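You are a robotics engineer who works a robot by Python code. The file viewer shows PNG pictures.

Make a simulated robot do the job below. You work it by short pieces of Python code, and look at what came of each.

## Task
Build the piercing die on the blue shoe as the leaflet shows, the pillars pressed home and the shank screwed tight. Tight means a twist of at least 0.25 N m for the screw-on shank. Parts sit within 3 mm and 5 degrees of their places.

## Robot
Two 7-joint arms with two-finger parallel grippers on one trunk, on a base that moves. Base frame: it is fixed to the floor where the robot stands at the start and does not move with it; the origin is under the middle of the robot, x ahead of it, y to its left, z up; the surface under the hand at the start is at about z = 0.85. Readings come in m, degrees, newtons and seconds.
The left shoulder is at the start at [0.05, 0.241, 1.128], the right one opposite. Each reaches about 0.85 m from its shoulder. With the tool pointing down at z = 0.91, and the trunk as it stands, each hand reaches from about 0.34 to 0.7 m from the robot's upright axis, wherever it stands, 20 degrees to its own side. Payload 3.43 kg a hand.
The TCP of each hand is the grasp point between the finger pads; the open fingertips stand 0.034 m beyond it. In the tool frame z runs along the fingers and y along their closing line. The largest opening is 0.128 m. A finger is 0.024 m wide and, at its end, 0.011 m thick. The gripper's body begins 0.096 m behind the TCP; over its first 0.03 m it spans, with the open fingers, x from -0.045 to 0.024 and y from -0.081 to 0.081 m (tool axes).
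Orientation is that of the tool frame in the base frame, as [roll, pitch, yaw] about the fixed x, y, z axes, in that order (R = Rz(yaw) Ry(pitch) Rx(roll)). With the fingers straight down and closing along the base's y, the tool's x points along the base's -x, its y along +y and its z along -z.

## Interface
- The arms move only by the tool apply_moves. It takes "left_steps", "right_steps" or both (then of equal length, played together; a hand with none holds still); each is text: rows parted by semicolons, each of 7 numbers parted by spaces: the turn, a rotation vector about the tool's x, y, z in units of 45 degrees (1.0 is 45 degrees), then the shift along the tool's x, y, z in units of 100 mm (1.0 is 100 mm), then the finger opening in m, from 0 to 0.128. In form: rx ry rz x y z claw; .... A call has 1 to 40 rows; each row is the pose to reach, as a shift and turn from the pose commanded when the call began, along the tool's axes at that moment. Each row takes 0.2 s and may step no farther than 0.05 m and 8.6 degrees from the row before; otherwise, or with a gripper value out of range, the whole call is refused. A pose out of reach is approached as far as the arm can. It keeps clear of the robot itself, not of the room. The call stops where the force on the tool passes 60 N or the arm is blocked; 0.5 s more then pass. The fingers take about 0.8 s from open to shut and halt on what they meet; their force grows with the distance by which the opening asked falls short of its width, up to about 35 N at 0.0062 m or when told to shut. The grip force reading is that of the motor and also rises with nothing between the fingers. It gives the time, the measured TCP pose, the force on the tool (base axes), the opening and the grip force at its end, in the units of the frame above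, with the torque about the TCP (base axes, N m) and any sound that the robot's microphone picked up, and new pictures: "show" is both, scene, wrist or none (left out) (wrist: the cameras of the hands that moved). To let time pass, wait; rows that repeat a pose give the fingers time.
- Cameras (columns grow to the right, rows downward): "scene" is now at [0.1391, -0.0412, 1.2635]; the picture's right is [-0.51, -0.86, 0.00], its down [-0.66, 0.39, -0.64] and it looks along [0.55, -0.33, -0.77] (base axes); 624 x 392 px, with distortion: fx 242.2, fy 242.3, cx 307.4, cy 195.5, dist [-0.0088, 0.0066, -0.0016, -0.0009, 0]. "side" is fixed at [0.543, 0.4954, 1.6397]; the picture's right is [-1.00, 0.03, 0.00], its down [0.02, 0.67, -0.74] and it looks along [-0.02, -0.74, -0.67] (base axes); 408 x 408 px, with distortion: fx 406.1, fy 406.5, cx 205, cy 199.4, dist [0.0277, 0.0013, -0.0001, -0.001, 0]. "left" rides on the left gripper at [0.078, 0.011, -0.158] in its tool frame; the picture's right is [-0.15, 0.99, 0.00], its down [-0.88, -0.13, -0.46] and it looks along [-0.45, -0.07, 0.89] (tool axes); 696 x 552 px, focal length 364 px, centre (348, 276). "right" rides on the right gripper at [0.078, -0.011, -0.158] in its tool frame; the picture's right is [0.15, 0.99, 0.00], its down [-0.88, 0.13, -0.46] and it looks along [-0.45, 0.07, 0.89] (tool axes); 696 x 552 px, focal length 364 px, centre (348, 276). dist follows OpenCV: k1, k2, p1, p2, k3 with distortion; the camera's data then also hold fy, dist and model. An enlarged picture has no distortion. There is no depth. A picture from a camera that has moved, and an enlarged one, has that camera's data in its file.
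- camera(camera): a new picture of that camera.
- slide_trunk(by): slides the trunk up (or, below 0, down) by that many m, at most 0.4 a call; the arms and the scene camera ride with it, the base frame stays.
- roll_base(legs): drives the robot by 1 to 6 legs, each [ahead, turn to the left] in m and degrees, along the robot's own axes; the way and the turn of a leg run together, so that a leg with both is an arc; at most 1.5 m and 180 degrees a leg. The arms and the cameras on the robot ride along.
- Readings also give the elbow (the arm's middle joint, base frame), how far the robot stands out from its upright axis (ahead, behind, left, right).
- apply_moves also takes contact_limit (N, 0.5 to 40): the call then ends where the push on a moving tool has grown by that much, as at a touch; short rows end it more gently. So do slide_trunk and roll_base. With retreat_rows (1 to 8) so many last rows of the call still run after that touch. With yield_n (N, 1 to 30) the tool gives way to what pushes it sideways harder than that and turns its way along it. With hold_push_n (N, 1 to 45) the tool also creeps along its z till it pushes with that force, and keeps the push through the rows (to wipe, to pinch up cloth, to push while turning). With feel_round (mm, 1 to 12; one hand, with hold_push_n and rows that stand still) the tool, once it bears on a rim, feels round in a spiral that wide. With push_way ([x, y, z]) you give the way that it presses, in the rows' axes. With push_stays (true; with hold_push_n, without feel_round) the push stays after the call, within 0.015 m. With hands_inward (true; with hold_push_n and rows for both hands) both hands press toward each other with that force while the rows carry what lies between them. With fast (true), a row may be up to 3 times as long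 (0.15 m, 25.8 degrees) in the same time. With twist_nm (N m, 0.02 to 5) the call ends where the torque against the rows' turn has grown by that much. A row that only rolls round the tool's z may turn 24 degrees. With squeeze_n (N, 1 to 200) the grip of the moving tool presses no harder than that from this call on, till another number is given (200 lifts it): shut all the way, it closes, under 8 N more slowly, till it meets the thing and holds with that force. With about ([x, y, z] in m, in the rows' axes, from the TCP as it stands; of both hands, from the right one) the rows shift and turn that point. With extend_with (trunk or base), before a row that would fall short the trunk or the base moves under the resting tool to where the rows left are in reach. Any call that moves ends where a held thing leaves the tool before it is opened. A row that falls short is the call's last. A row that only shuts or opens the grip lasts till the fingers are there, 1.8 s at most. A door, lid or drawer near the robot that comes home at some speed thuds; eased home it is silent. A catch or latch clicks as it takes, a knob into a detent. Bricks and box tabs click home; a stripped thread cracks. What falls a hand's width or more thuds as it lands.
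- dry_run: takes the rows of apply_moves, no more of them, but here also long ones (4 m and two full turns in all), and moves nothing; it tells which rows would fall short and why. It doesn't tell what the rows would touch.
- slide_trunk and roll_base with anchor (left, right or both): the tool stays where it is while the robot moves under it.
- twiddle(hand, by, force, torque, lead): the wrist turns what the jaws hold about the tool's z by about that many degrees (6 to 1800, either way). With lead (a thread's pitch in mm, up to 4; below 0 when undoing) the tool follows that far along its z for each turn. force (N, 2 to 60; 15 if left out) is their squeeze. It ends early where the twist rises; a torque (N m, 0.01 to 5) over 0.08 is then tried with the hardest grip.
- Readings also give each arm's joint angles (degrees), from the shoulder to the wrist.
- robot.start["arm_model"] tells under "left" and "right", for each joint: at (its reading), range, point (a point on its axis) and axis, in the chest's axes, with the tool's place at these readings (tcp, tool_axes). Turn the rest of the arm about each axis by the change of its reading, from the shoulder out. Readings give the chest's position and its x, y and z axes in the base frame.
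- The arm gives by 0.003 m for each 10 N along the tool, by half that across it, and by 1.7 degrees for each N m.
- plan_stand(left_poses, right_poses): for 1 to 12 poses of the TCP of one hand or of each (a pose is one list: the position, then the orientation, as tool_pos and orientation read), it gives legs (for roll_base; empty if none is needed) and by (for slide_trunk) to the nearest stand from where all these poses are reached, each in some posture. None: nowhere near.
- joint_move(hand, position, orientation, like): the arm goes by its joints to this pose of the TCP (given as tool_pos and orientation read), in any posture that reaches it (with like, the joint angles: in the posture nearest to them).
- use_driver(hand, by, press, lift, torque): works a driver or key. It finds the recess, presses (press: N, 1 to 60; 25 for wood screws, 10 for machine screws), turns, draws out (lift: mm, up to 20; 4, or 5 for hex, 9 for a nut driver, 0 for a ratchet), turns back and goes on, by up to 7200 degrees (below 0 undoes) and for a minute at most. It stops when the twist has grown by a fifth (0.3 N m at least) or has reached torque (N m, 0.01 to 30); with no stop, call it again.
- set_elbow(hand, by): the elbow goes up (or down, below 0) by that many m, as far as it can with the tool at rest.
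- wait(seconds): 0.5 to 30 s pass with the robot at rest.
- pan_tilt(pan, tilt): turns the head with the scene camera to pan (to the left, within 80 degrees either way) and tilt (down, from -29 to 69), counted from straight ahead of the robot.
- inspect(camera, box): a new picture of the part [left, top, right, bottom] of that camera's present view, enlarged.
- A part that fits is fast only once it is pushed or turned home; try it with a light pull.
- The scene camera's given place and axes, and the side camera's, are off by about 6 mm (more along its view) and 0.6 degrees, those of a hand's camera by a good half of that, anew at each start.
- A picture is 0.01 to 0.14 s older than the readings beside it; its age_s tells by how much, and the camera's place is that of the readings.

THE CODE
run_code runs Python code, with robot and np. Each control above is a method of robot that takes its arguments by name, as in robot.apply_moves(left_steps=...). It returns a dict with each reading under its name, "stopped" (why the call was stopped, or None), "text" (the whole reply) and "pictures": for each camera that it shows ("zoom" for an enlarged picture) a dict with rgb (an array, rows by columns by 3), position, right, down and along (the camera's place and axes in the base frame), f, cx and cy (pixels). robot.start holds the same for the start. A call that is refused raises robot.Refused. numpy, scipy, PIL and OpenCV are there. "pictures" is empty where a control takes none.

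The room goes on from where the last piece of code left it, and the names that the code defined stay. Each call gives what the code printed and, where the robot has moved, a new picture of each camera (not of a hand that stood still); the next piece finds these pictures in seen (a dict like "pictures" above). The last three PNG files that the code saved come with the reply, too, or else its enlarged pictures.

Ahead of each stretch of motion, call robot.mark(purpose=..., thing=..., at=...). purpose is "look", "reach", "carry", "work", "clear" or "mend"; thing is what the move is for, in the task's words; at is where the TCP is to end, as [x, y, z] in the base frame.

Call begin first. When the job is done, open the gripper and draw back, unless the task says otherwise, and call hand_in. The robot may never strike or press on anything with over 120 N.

Request:
begin()

```text
The code runs in /workdir/runs/start0.
time: 0.0
left_tool_pos: [0.305, -0.0007, 1.1295]
left_orientation: [-179.9, 0.0, -179.9]
left_ft_force: [0.2, 0.3, 0.6]
left_moment: [0.0, 0.0, -0.01]
left_finger_gap: 0.128
left_grip_force: 0.0
left_joint angles: [122.6, 13.0, -78.6, 99.5, -54.8, 101.1, -86.5]
left_elbow: [0.3068, 0.293, 1.2952]
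right_tool_pos: [0.3294, -0.3856, 1.1327]
right_orientation: [180.0, -0.2, -180.0]
right_ft_force: [-0.6, 0.2, 0.1]
right_moment: [-0.01, 0.02, -0.01]
right_finger_gap: 0.1281
right_grip_force: 0.1
right_joint angles: [-5.3, 115.2, 34.9, 106.5, -56.2, 107.6, -149.1]
right_elbow: [0.0812, -0.5177, 1.2687]
trunk travel left (down, up): [-0.299, 0.102]
robot x, y, heading: [0.0036, -0.001, 0.1]
stands out: [0.377, 0.28, 0.346, 0.588]
chest position: [-0.0001, 0.0001, 1.1276]
chest axes: [[1.0, 0.0, 0.0], [0.0, 1.0, 0.0], [0.0, 0.0, 1.0]]
head pan, tilt: [-30.8, 50.3]
at 0 s; pictures: scene, right, left, side
```

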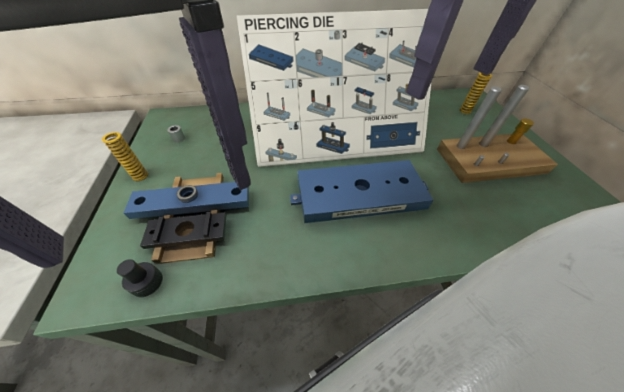

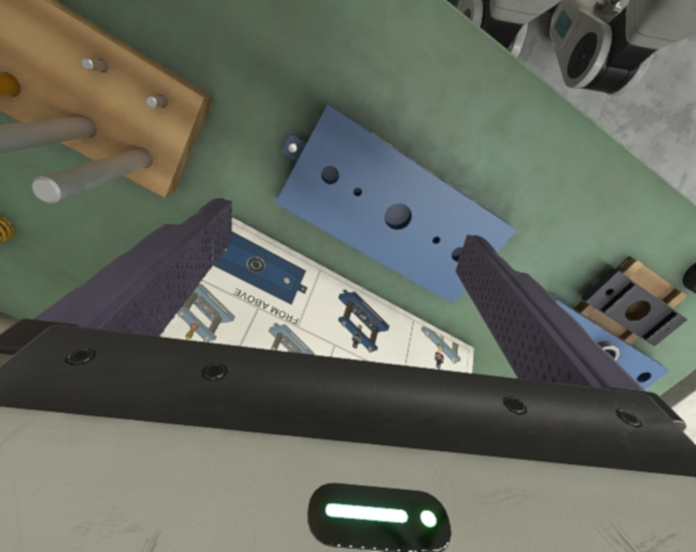

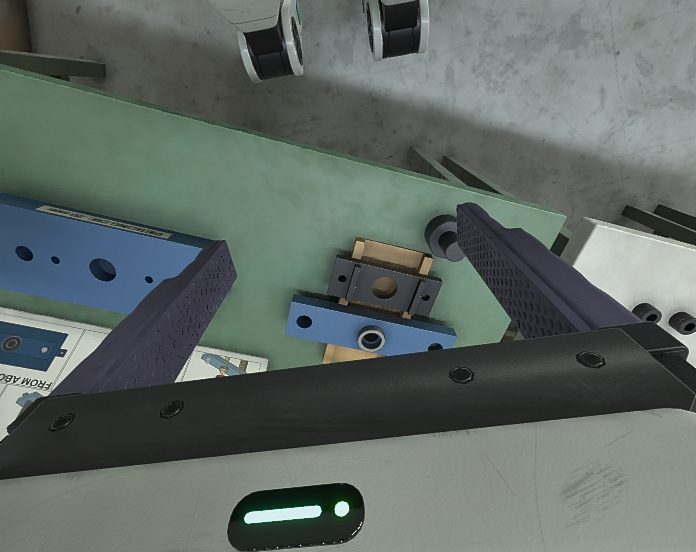

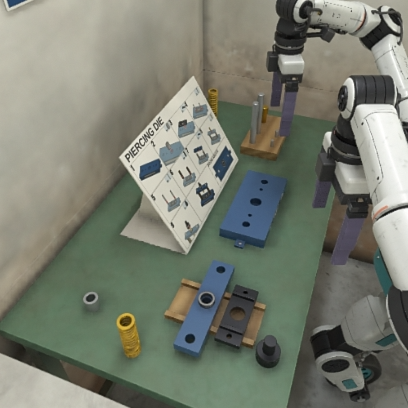

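```python
from PIL import Image
import cv2
def save(p,name,scale=1):
    im=Image.fromarray(np.asarray(p['rgb']).astype(np.uint8))
    if scale!=1: im=im.resize((int(im.width*scale),int(im.height*scale)),Image.LANCZOS)
    im.save(name)
r=robot.inspect(camera='scene',box=[235,5,435,170]); print(r['text']); save(r['pictures']['zoom'],'a.png')
r=robot.inspect(camera='scene',box=[240,25,345,90]); save(r['pictures']['zoom'],'b.png')
r=robot.inspect(camera='scene',box=[335,20,440,85]); save(r['pictures']['zoom'],'c.png')
print({k:(v if k!='rgb' else v.shape) for k,v in r['pictures']['zoom'].items()})
print(robot.start.keys()); print(robot.start['arm_model'])
```

```text
2.36 times; it has an f, cx and cy of its own
{'position': array([ 0.1391, -0.0412,  1.2635]), 'right': array([-0.5119, -0.859 ,  0.    ]), 'down': array([-0.6608,  0.3938, -0.6389]), 'along': array([ 0.5489, -0.3271, -0.7693]), 'f': 1433.8, 'cx': -163.8, 'cy': 1040.3, 'age_s': 0.017, 'rgb': (388, 624, 3)}
dict_keys(['stopped', 'text', 'time', 'left_tool_pos', 'left_orientation', 'left_ft_force', 'left_moment', 'left_finger_gap', 'left_grip_force', 'left_joint angles', 'left_elbow', 'right_tool_pos', 'right_orientation', 'right_ft_force', 'right_moment', 'right_finger_gap', 'right_grip_force', 'right_joint angles', 'right_elbow', 'trunk travel left (down, up)', 'robot x, y, heading', 'stands out', 'chest position', 'chest axes', 'head pan, tilt', 'pictures', 'arm_model'])
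{'left': {'at': [122.61, 13.03, -78.6, 99.55, -54.85, 101.15, -86.55], 'range': [[-66.0, 170.0], [-23.0, 147.0], [-147.0, 147.0], [2.0, 144.0], [-164.0, 164.0], [-115.0, 115.0], [-172.0, 172.0]], 'point': [[0.05, 0.1768, 0.0], [0.05, 0.2412, 0.0], [0.1263, 0.2621, 0.0488], [0.306, 0.292, 0.1685], [0.3169, 0.1992, 0.1985], [0.3052, -0.0005, 0.2382], [0.3052, -0.0006, 0.1832]], 'axis': [[0.0, -1.0, 0.0], [-0.5389, 0.0, 0.8423], [-0.8207, -0.2255, -0.5251], [0.5658, -0.1926, -0.8017], [0.0576, 0.9792, -0.1946], [0.9983, -0.0586, 0.0005], [-0.0004, 0.0013, 1.0]], 'slides': [False, False, False, False, False, False, False], 'tcp': [0.3053, -0.0008, 0.0022], 'tool_axes': [[-1.0, -0.0017, -0.0004], [-0.0017, 1.0, -0.0013], [0.0004, -0.0013, -1.0]]}, 'right': {'at': [-5.32, 115.18, 34.86, 106.48, -56.17, 107.56, -149.08], 'range': [[-66.0, 170.0], [-23.0, 147.0], [-147.0, 147.0], [2.0, 144.0], [-164.0, 164.0], [-115.0, 115.0], [-172.0, 172.0]], 'point': [[0.05, -0.1767, 0.0], [0.05, -0.2411, 0.0], [0.0537, -0.3253, 0.0394], [0.0795, -0.5168, 0.1401], [0.1638, -0.4858, 0.1796], [0.3307, -0.3858, 0.241], [0.3306, -0.3858, 0.186]], 'axis': [[0.0, -1.0, 0.0], [-0.9957, 0.0, 0.0927], [0.0395, -0.9049, 0.4237], [-0.5002, 0.3492, 0.7924], [0.8183, 0.4899, 0.3007], [-0.5137, 0.858, 0.0002], [-0.001, -0.0003, -1.0]], 'slides': [False, False, False, False, False, False, False], 'tcp': [0.3305, -0.3859, 0.005], 'tool_axes': [[-1.0, 0.0001, 0.001], [0.0001, 1.0, -0.0003], [-0.001, -0.0003, -1.0]]}}
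at 0 s; pictures: a.png, b.png, c.png
```

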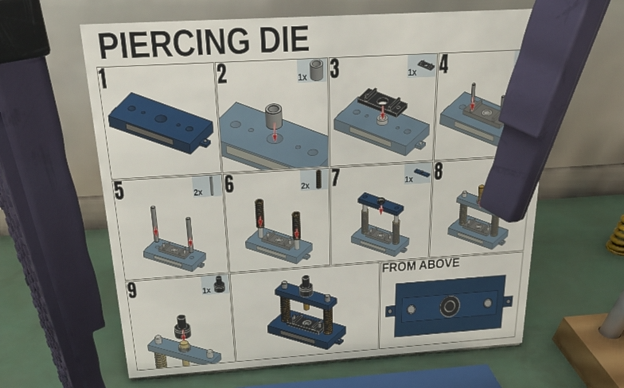

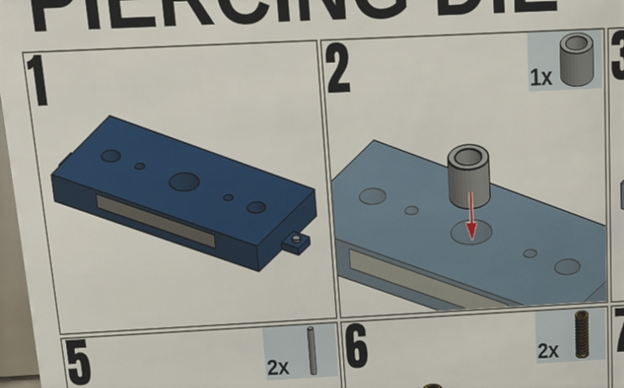

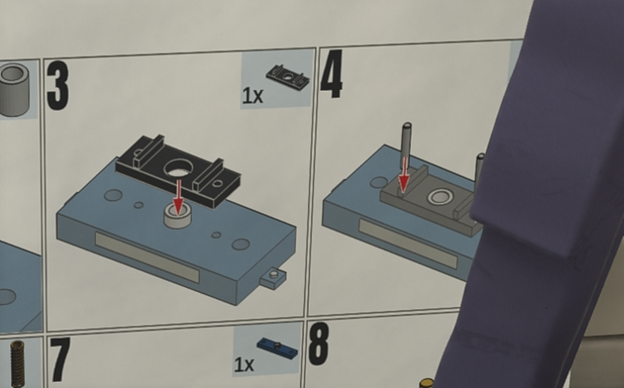

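```python
def zoom(cam,box,name=None,scale=1):
    r=robot.inspect(camera=cam,box=[float(b) for b in box]); p=r['pictures']['zoom']
    if name: save(p,name,scale)
    return p
zoom('scene',[245,72,345,128],'a.png',1.6);zoom('scene',[335,65,435,125],'b.png',1.6);zoom('scene',[250,112,355,170],'c.png',1.6)
```

```text
at 0 s; pictures: a.png, b.png, c.png
```

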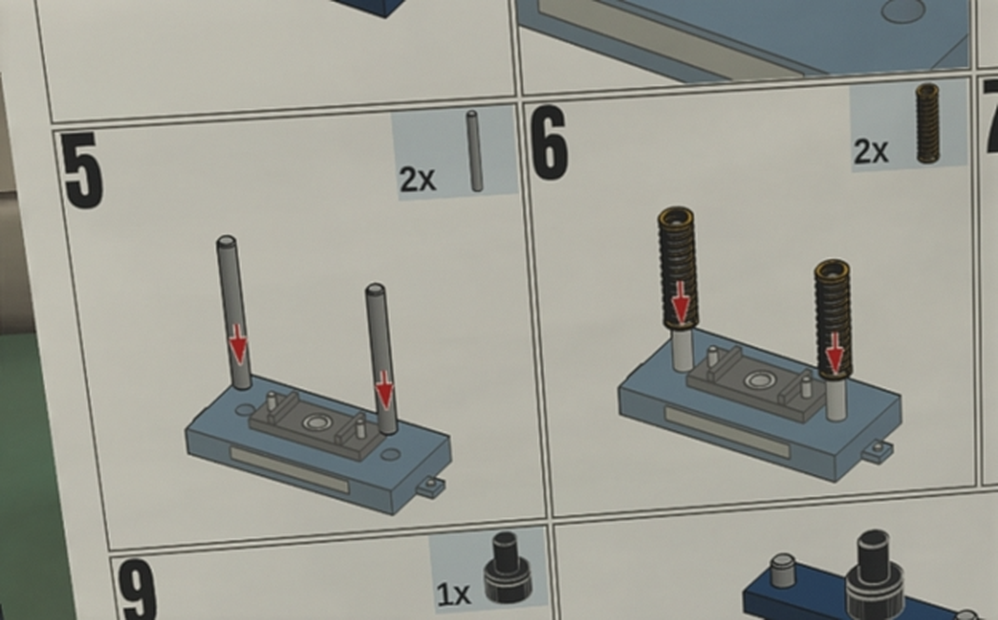

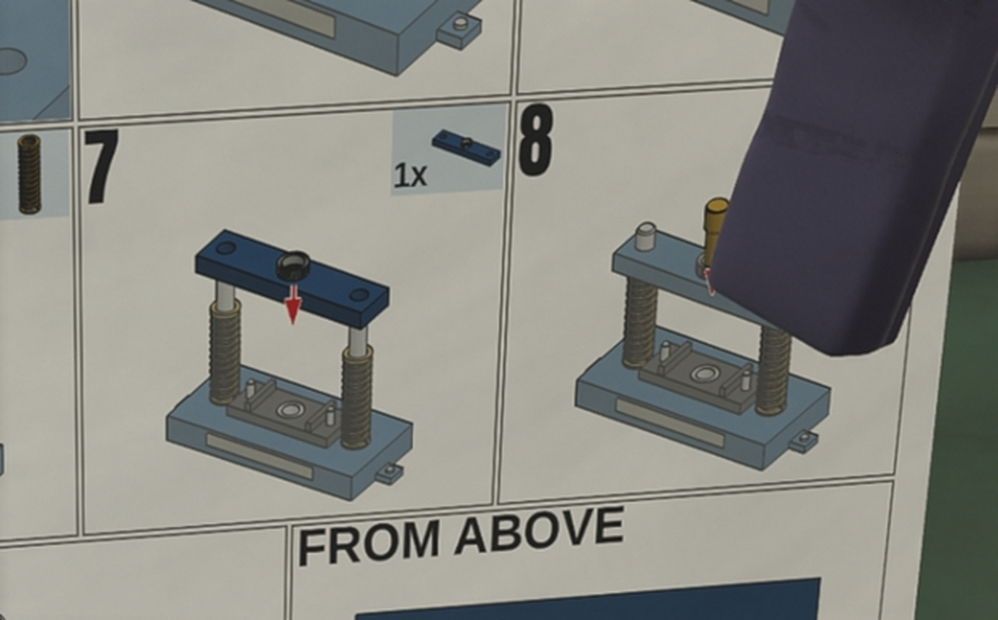

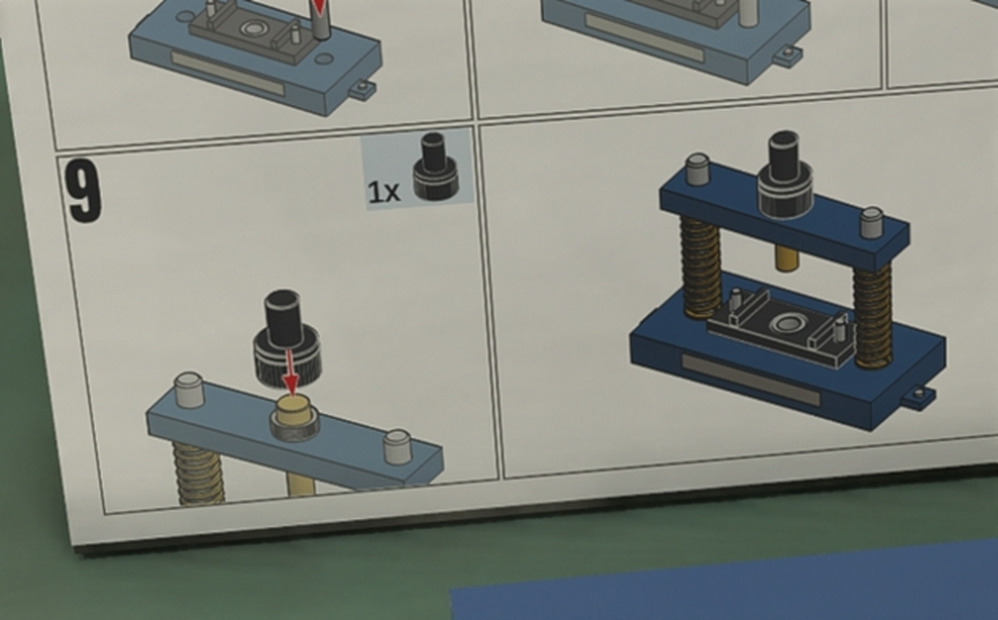

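```python
zoom('scene',[345,108,435,160],'a.png',1.6);zoom('side',[165,80,240,155],'b.png',2.2);zoom('side',[175,115,245,185],'c.png',2.2)
```

```text
at 0 s; pictures: a.png, b.png, c.png
```

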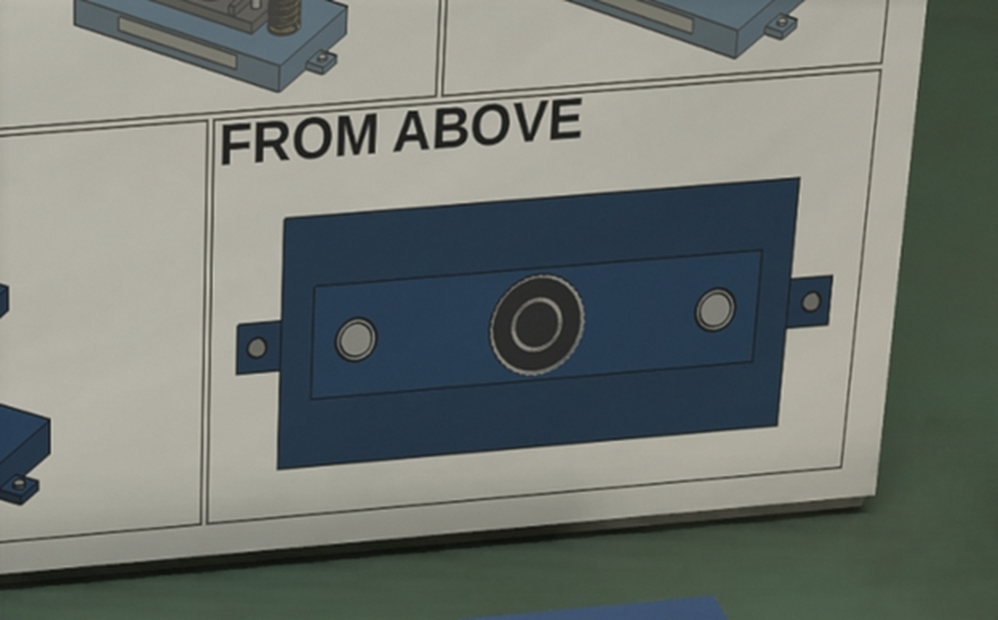

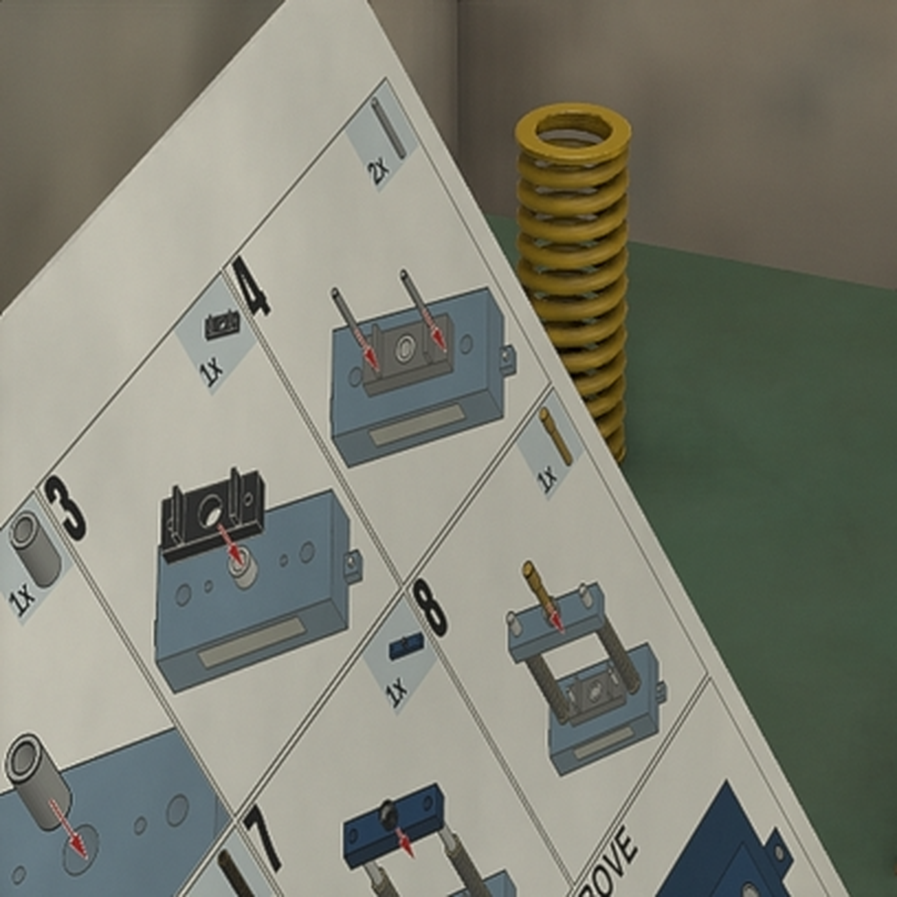

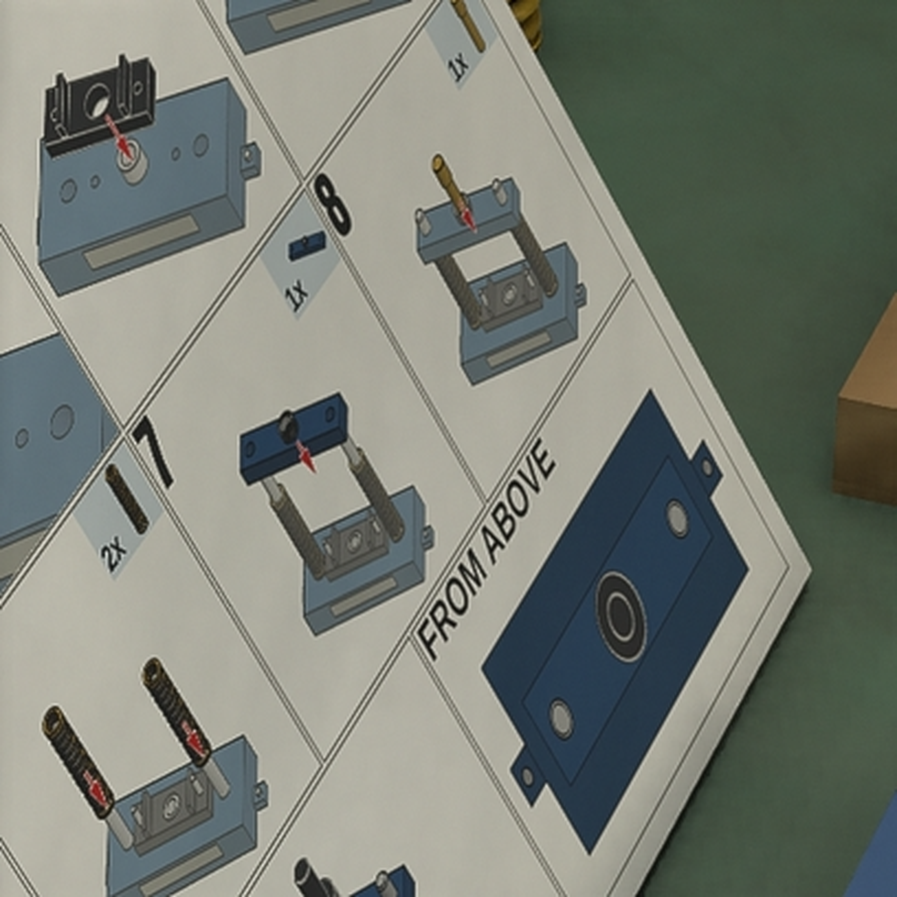

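```python
Z={}
Z['sc_shoe']=zoom('scene',[285,145,440,235],'a.png',1.6);Z['sc_plates']=zoom('scene',[115,170,260,270],'b.png',1.6);Z['sc_rack']=zoom('scene',[430,65,570,190],'c.png',1.6)
for k in Z: print(k,Z[k]['rgb'].shape,Z[k]['f'])
```

```text
sc_shoe (388, 624, 3) 971.3
sc_plates (388, 624, 3) 937.3
sc_rack (388, 624, 3) 749.6
at 0 s; pictures: a.png, b.png, c.png
```

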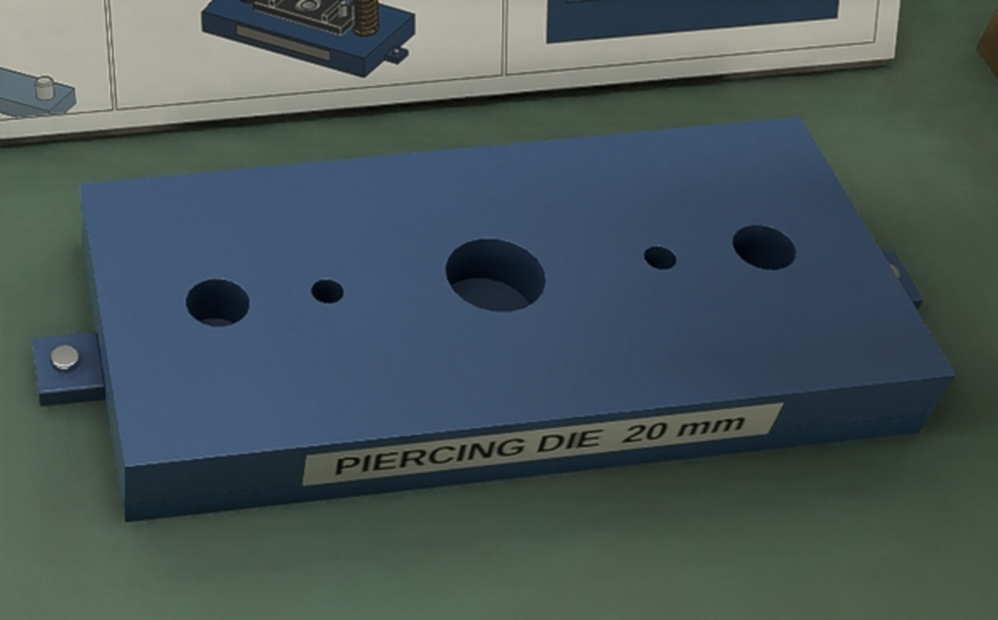

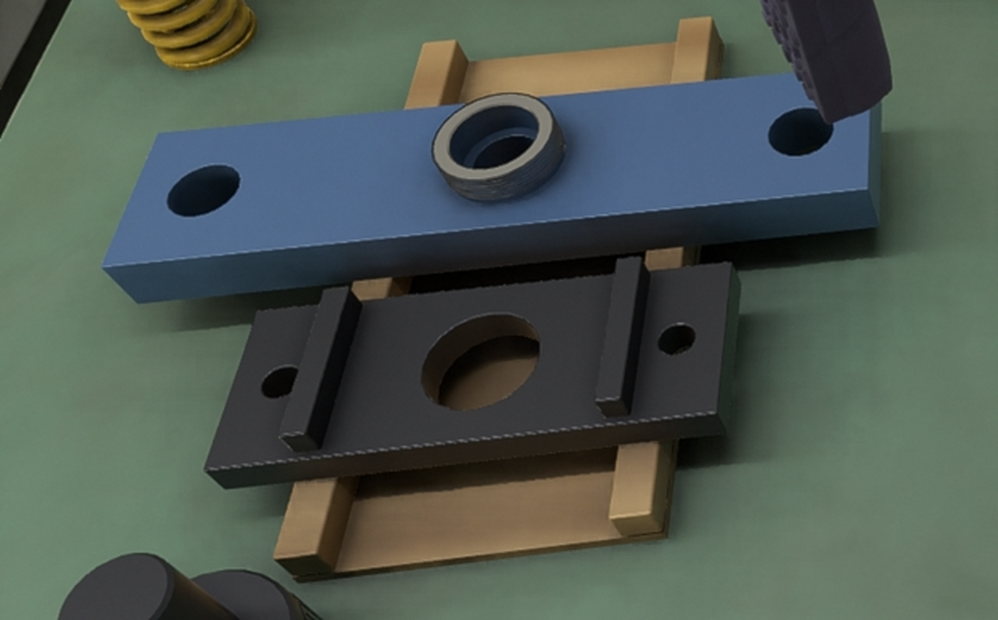

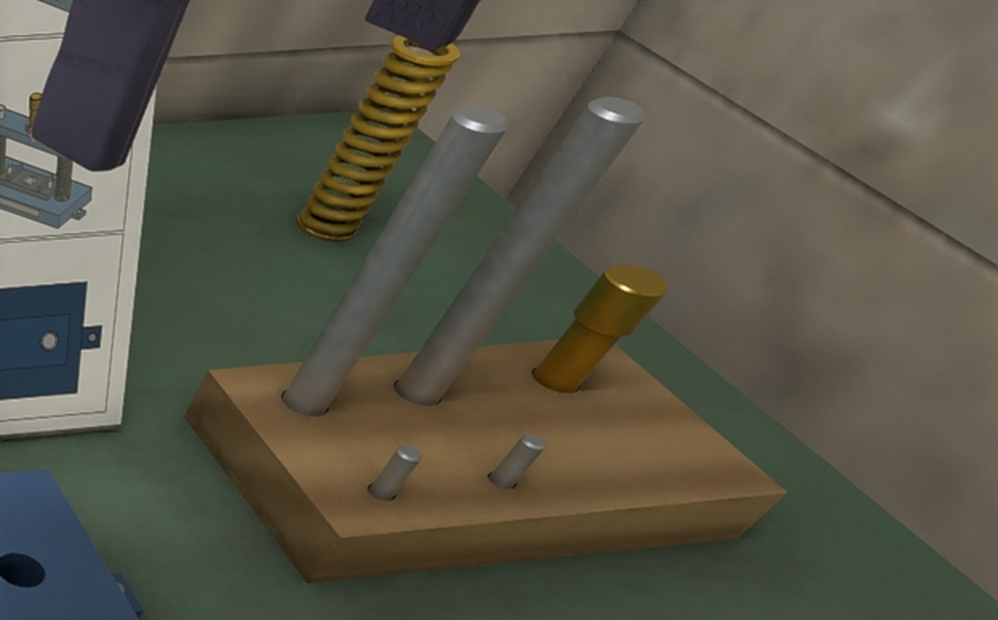

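```python
Z['si_shoe']=zoom('side',[208,165,298,255],'a.png',2.2);Z['si_plates']=zoom('side',[160,250,290,380],'b.png',2.2);Z['si_rack']=zoom('side',[202,78,292,168],'c.png',2.2)
for k in Z: print(k,Z[k]['rgb'].shape,Z[k]['f'])
```

```text
sc_shoe (388, 624, 3) 971.3
sc_plates (388, 624, 3) 937.3
sc_rack (388, 624, 3) 749.6
si_shoe (408, 408, 3) 1843.3
si_plates (408, 408, 3) 1275.9
si_rack (408, 408, 3) 1841.7
at 0 s; pictures: a.png, b.png, c.png
```

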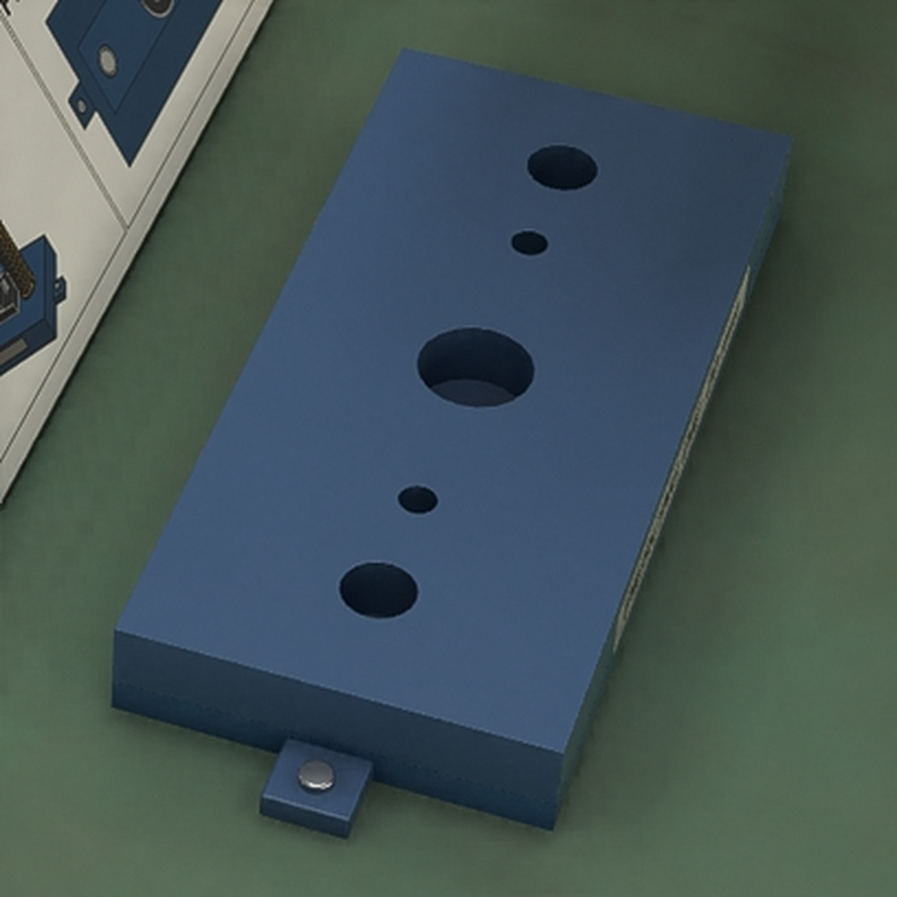

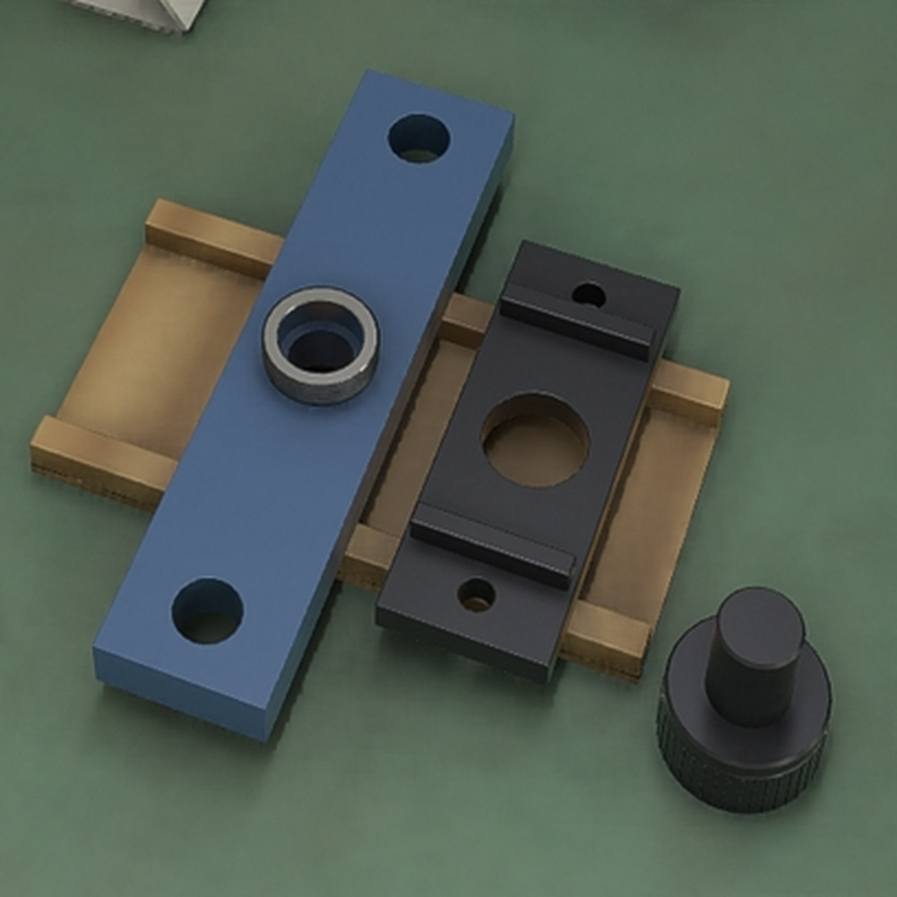

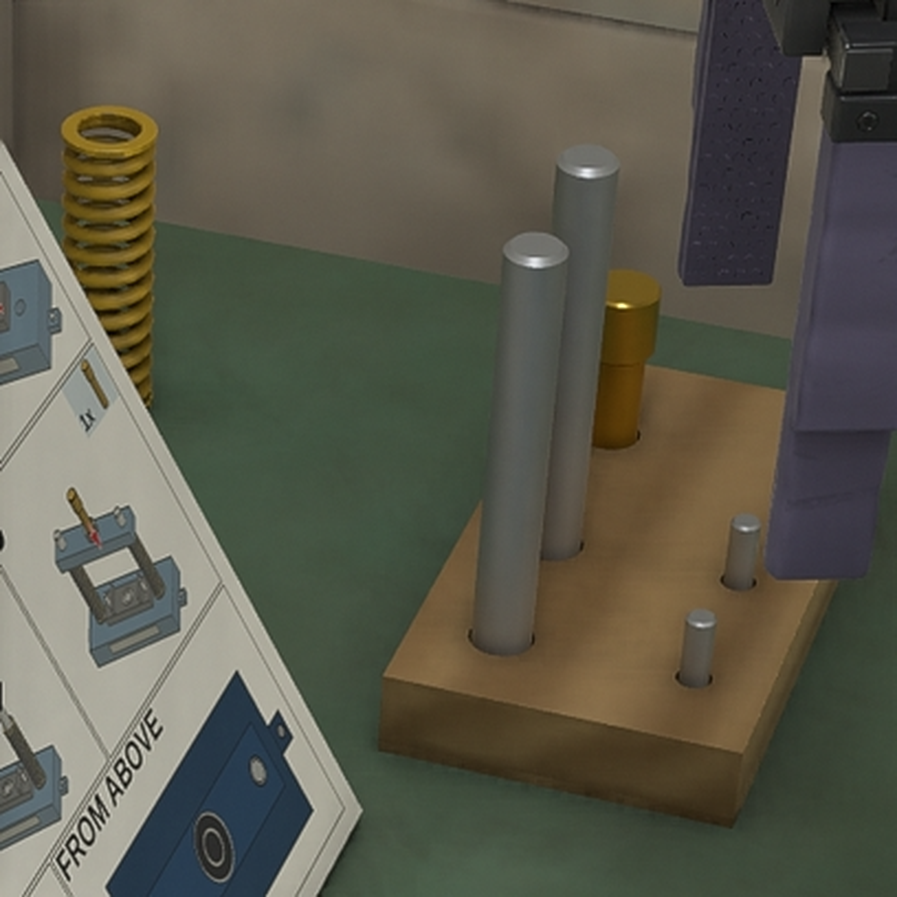

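```python
Z['r_shoe']=zoom('right',[270,95,520,305],'a.png',1.5);Z['l_plates']=zoom('left',[280,205,480,370],'b.png',1.5);Z['r_rack']=zoom('right',[0,20,230,245],'c.png',1.5)
for k in Z: print(k,Z[k]['rgb'].shape,Z[k]['f'])
```

```text
sc_shoe (388, 624, 3) 971.3
sc_plates (388, 624, 3) 937.3
sc_rack (388, 624, 3) 749.6
si_shoe (408, 408, 3) 1843.3
si_plates (408, 408, 3) 1275.9
si_rack (408, 408, 3) 1841.7
r_shoe (552, 696, 3) 957.6
l_plates (552, 696, 3) 1218.8
r_rack (552, 696, 3) 893.8
at 0 s; pictures: a.png, b.png, c.png
```

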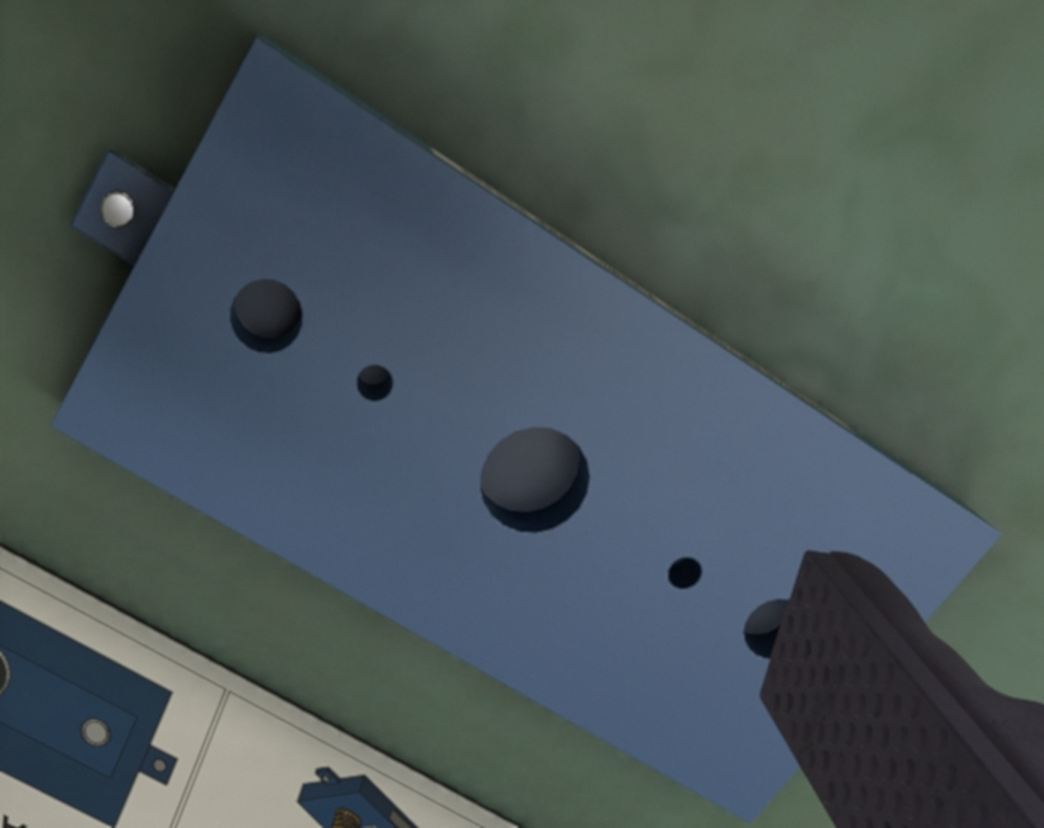

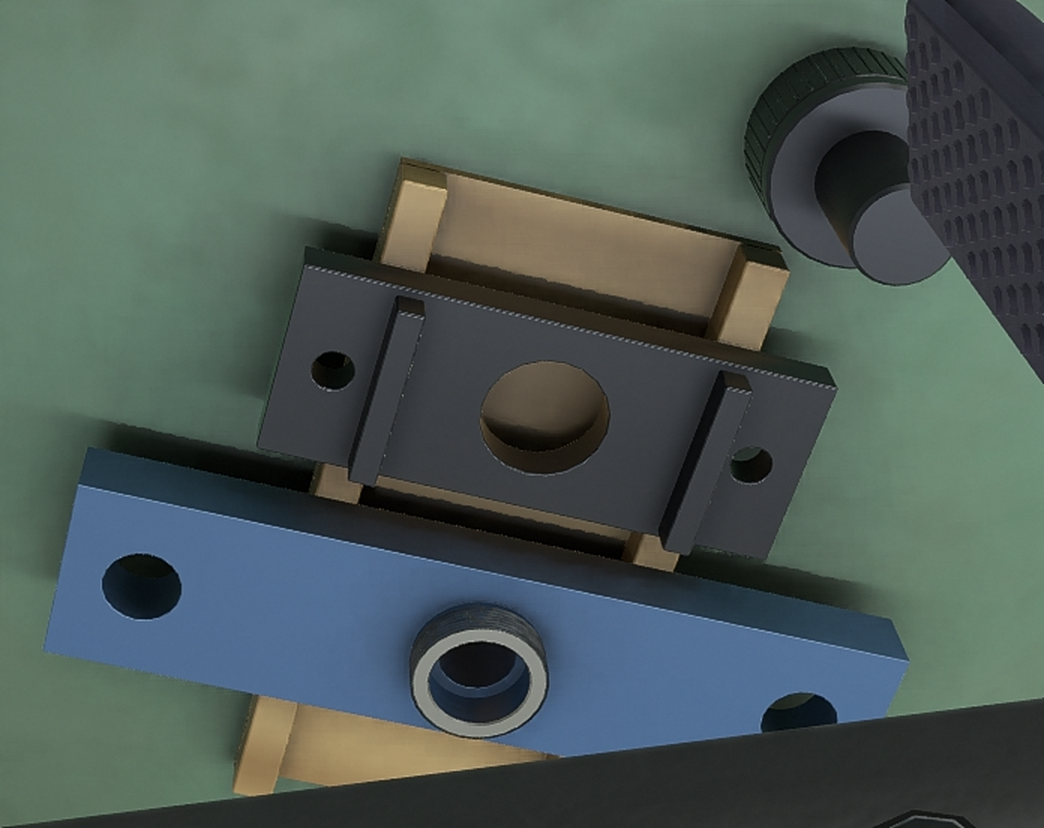

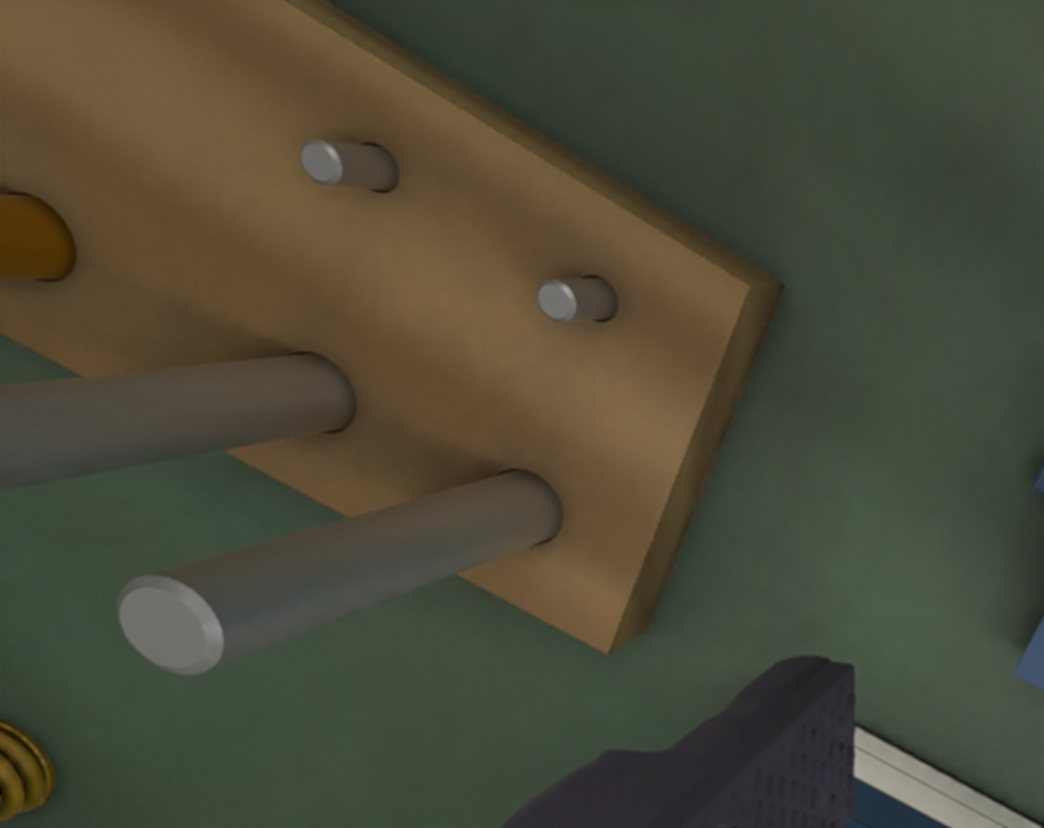

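```python
Z['sc_btn']=zoom('scene',[90,115,200,190],'a.png',1.6);Z['si_btn']=zoom('side',[70,280,155,365],'b.png',2.2);Z['sc_shank']=zoom('scene',[100,245,190,305],'c.png',1.6)
```

```text
at 0 s; pictures: a.png, b.png, c.png
```

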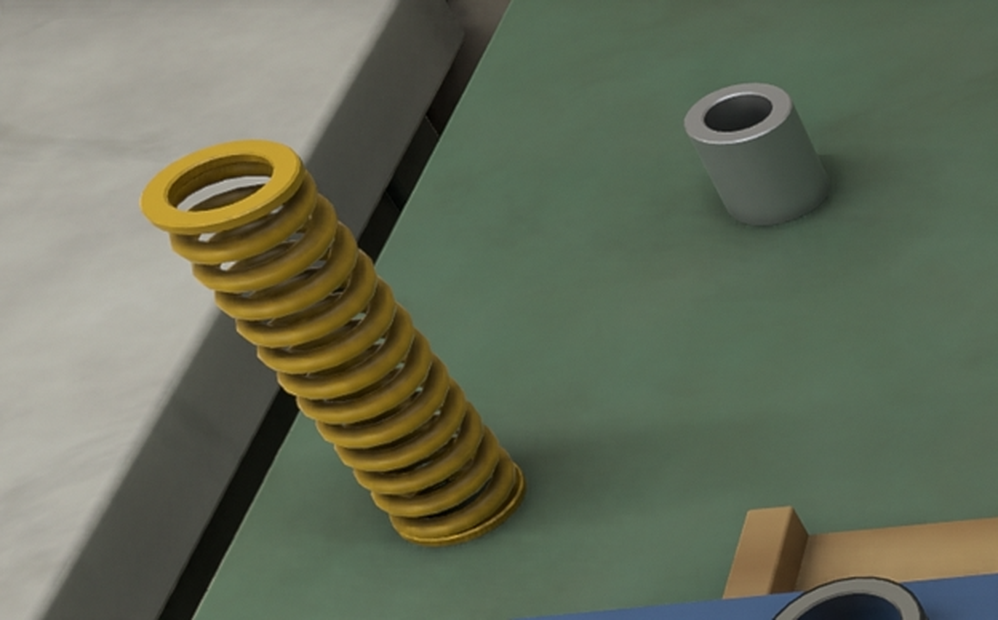

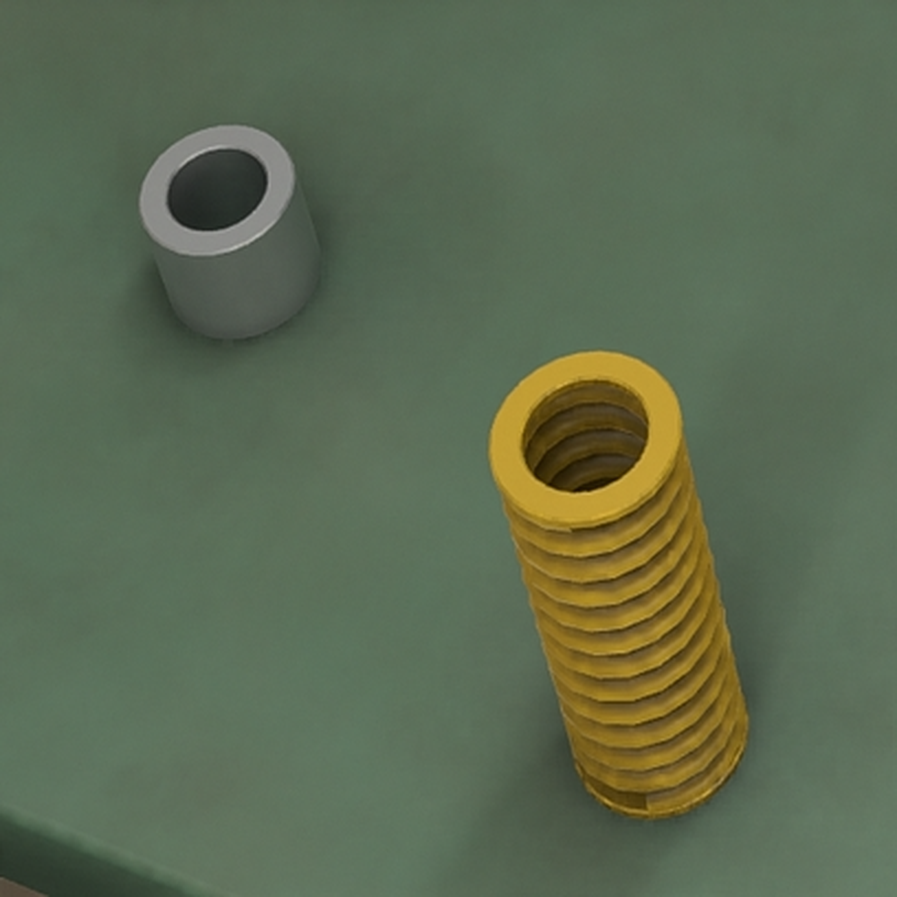

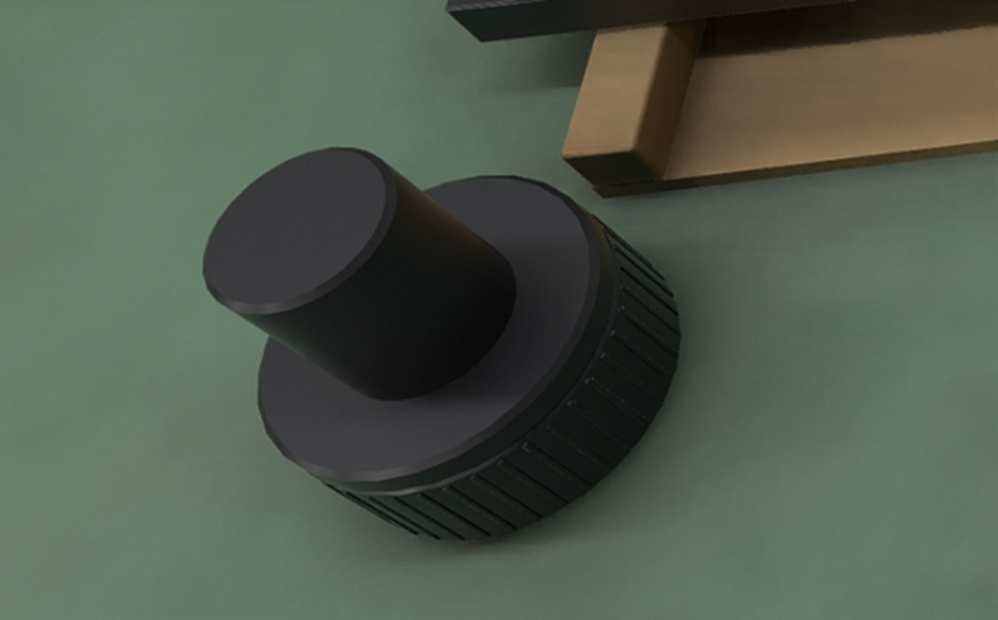

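```python
Z['l_shoe']=zoom('left',[0,170,230,352],'a.png',1.5);Z['r_plates']=zoom('right',[530,250,696,395],'b.png',1.5)
for c in ['scene','side','left','right']:
    print(c,{k:(v if k!='rgb' else v.shape) for k,v in robot.start['pictures'][c].items()})
```

```text
scene {'position': array([ 0.1391, -0.0412,  1.2635]), 'right': array([-0.5119, -0.859 ,  0.    ]), 'down': array([-0.6608,  0.3938, -0.6389]), 'along': array([ 0.5489, -0.3271, -0.7693]), 'f': 242.2, 'cx': 307.4, 'cy': 195.5, 'fy': 242.3, 'dist': array([-0.0088,  0.0066, -0.0016, -0.0009,  0.    ]), 'model': 'radial', 'age_s': 0.017, 'rgb': (392, 624, 3)}
side {'position': array([0.543 , 0.4954, 1.6397]), 'right': array([-0.9995,  0.0326,  0.    ]), 'down': array([ 0.022 ,  0.6737, -0.7387]), 'along': array([-0.0241, -0.7383, -0.674 ]), 'f': 406.1, 'cx': 205.0, 'cy': 199.4, 'fy': 406.5, 'dist': array([ 0.0277,  0.0013, -0.0001, -0.001 ,  0.    ]), 'model': 'radial', 'age_s': 0.037, 'rgb': (408, 408, 3)}
left {'position': array([0.2268, 0.0098, 1.2867]), 'right': array([ 1.444e-01,  9.896e-01, -9.000e-04]), 'down': array([ 0.8801, -0.128 ,  0.4572]), 'along': array([ 0.4524, -0.0668, -0.8894]), 'f': 364.3, 'cx': 348.0, 'cy': 276.0, 'age_s': 0.02, 'rgb': (552, 696, 3)}
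right {'position': array([ 0.253 , -0.3969,  1.2904]), 'right': array([-1.460e-01,  9.892e-01,  6.000e-04]), 'down': array([0.8817, 0.1298, 0.4537]), 'along': array([ 0.4488,  0.0667, -0.8912]), 'f': 364.3, 'cx': 348.0, 'cy': 276.0, 'age_s': 0.03, 'rgb': (552, 696, 3)}
at 0 s; pictures: a.png, b.png
```

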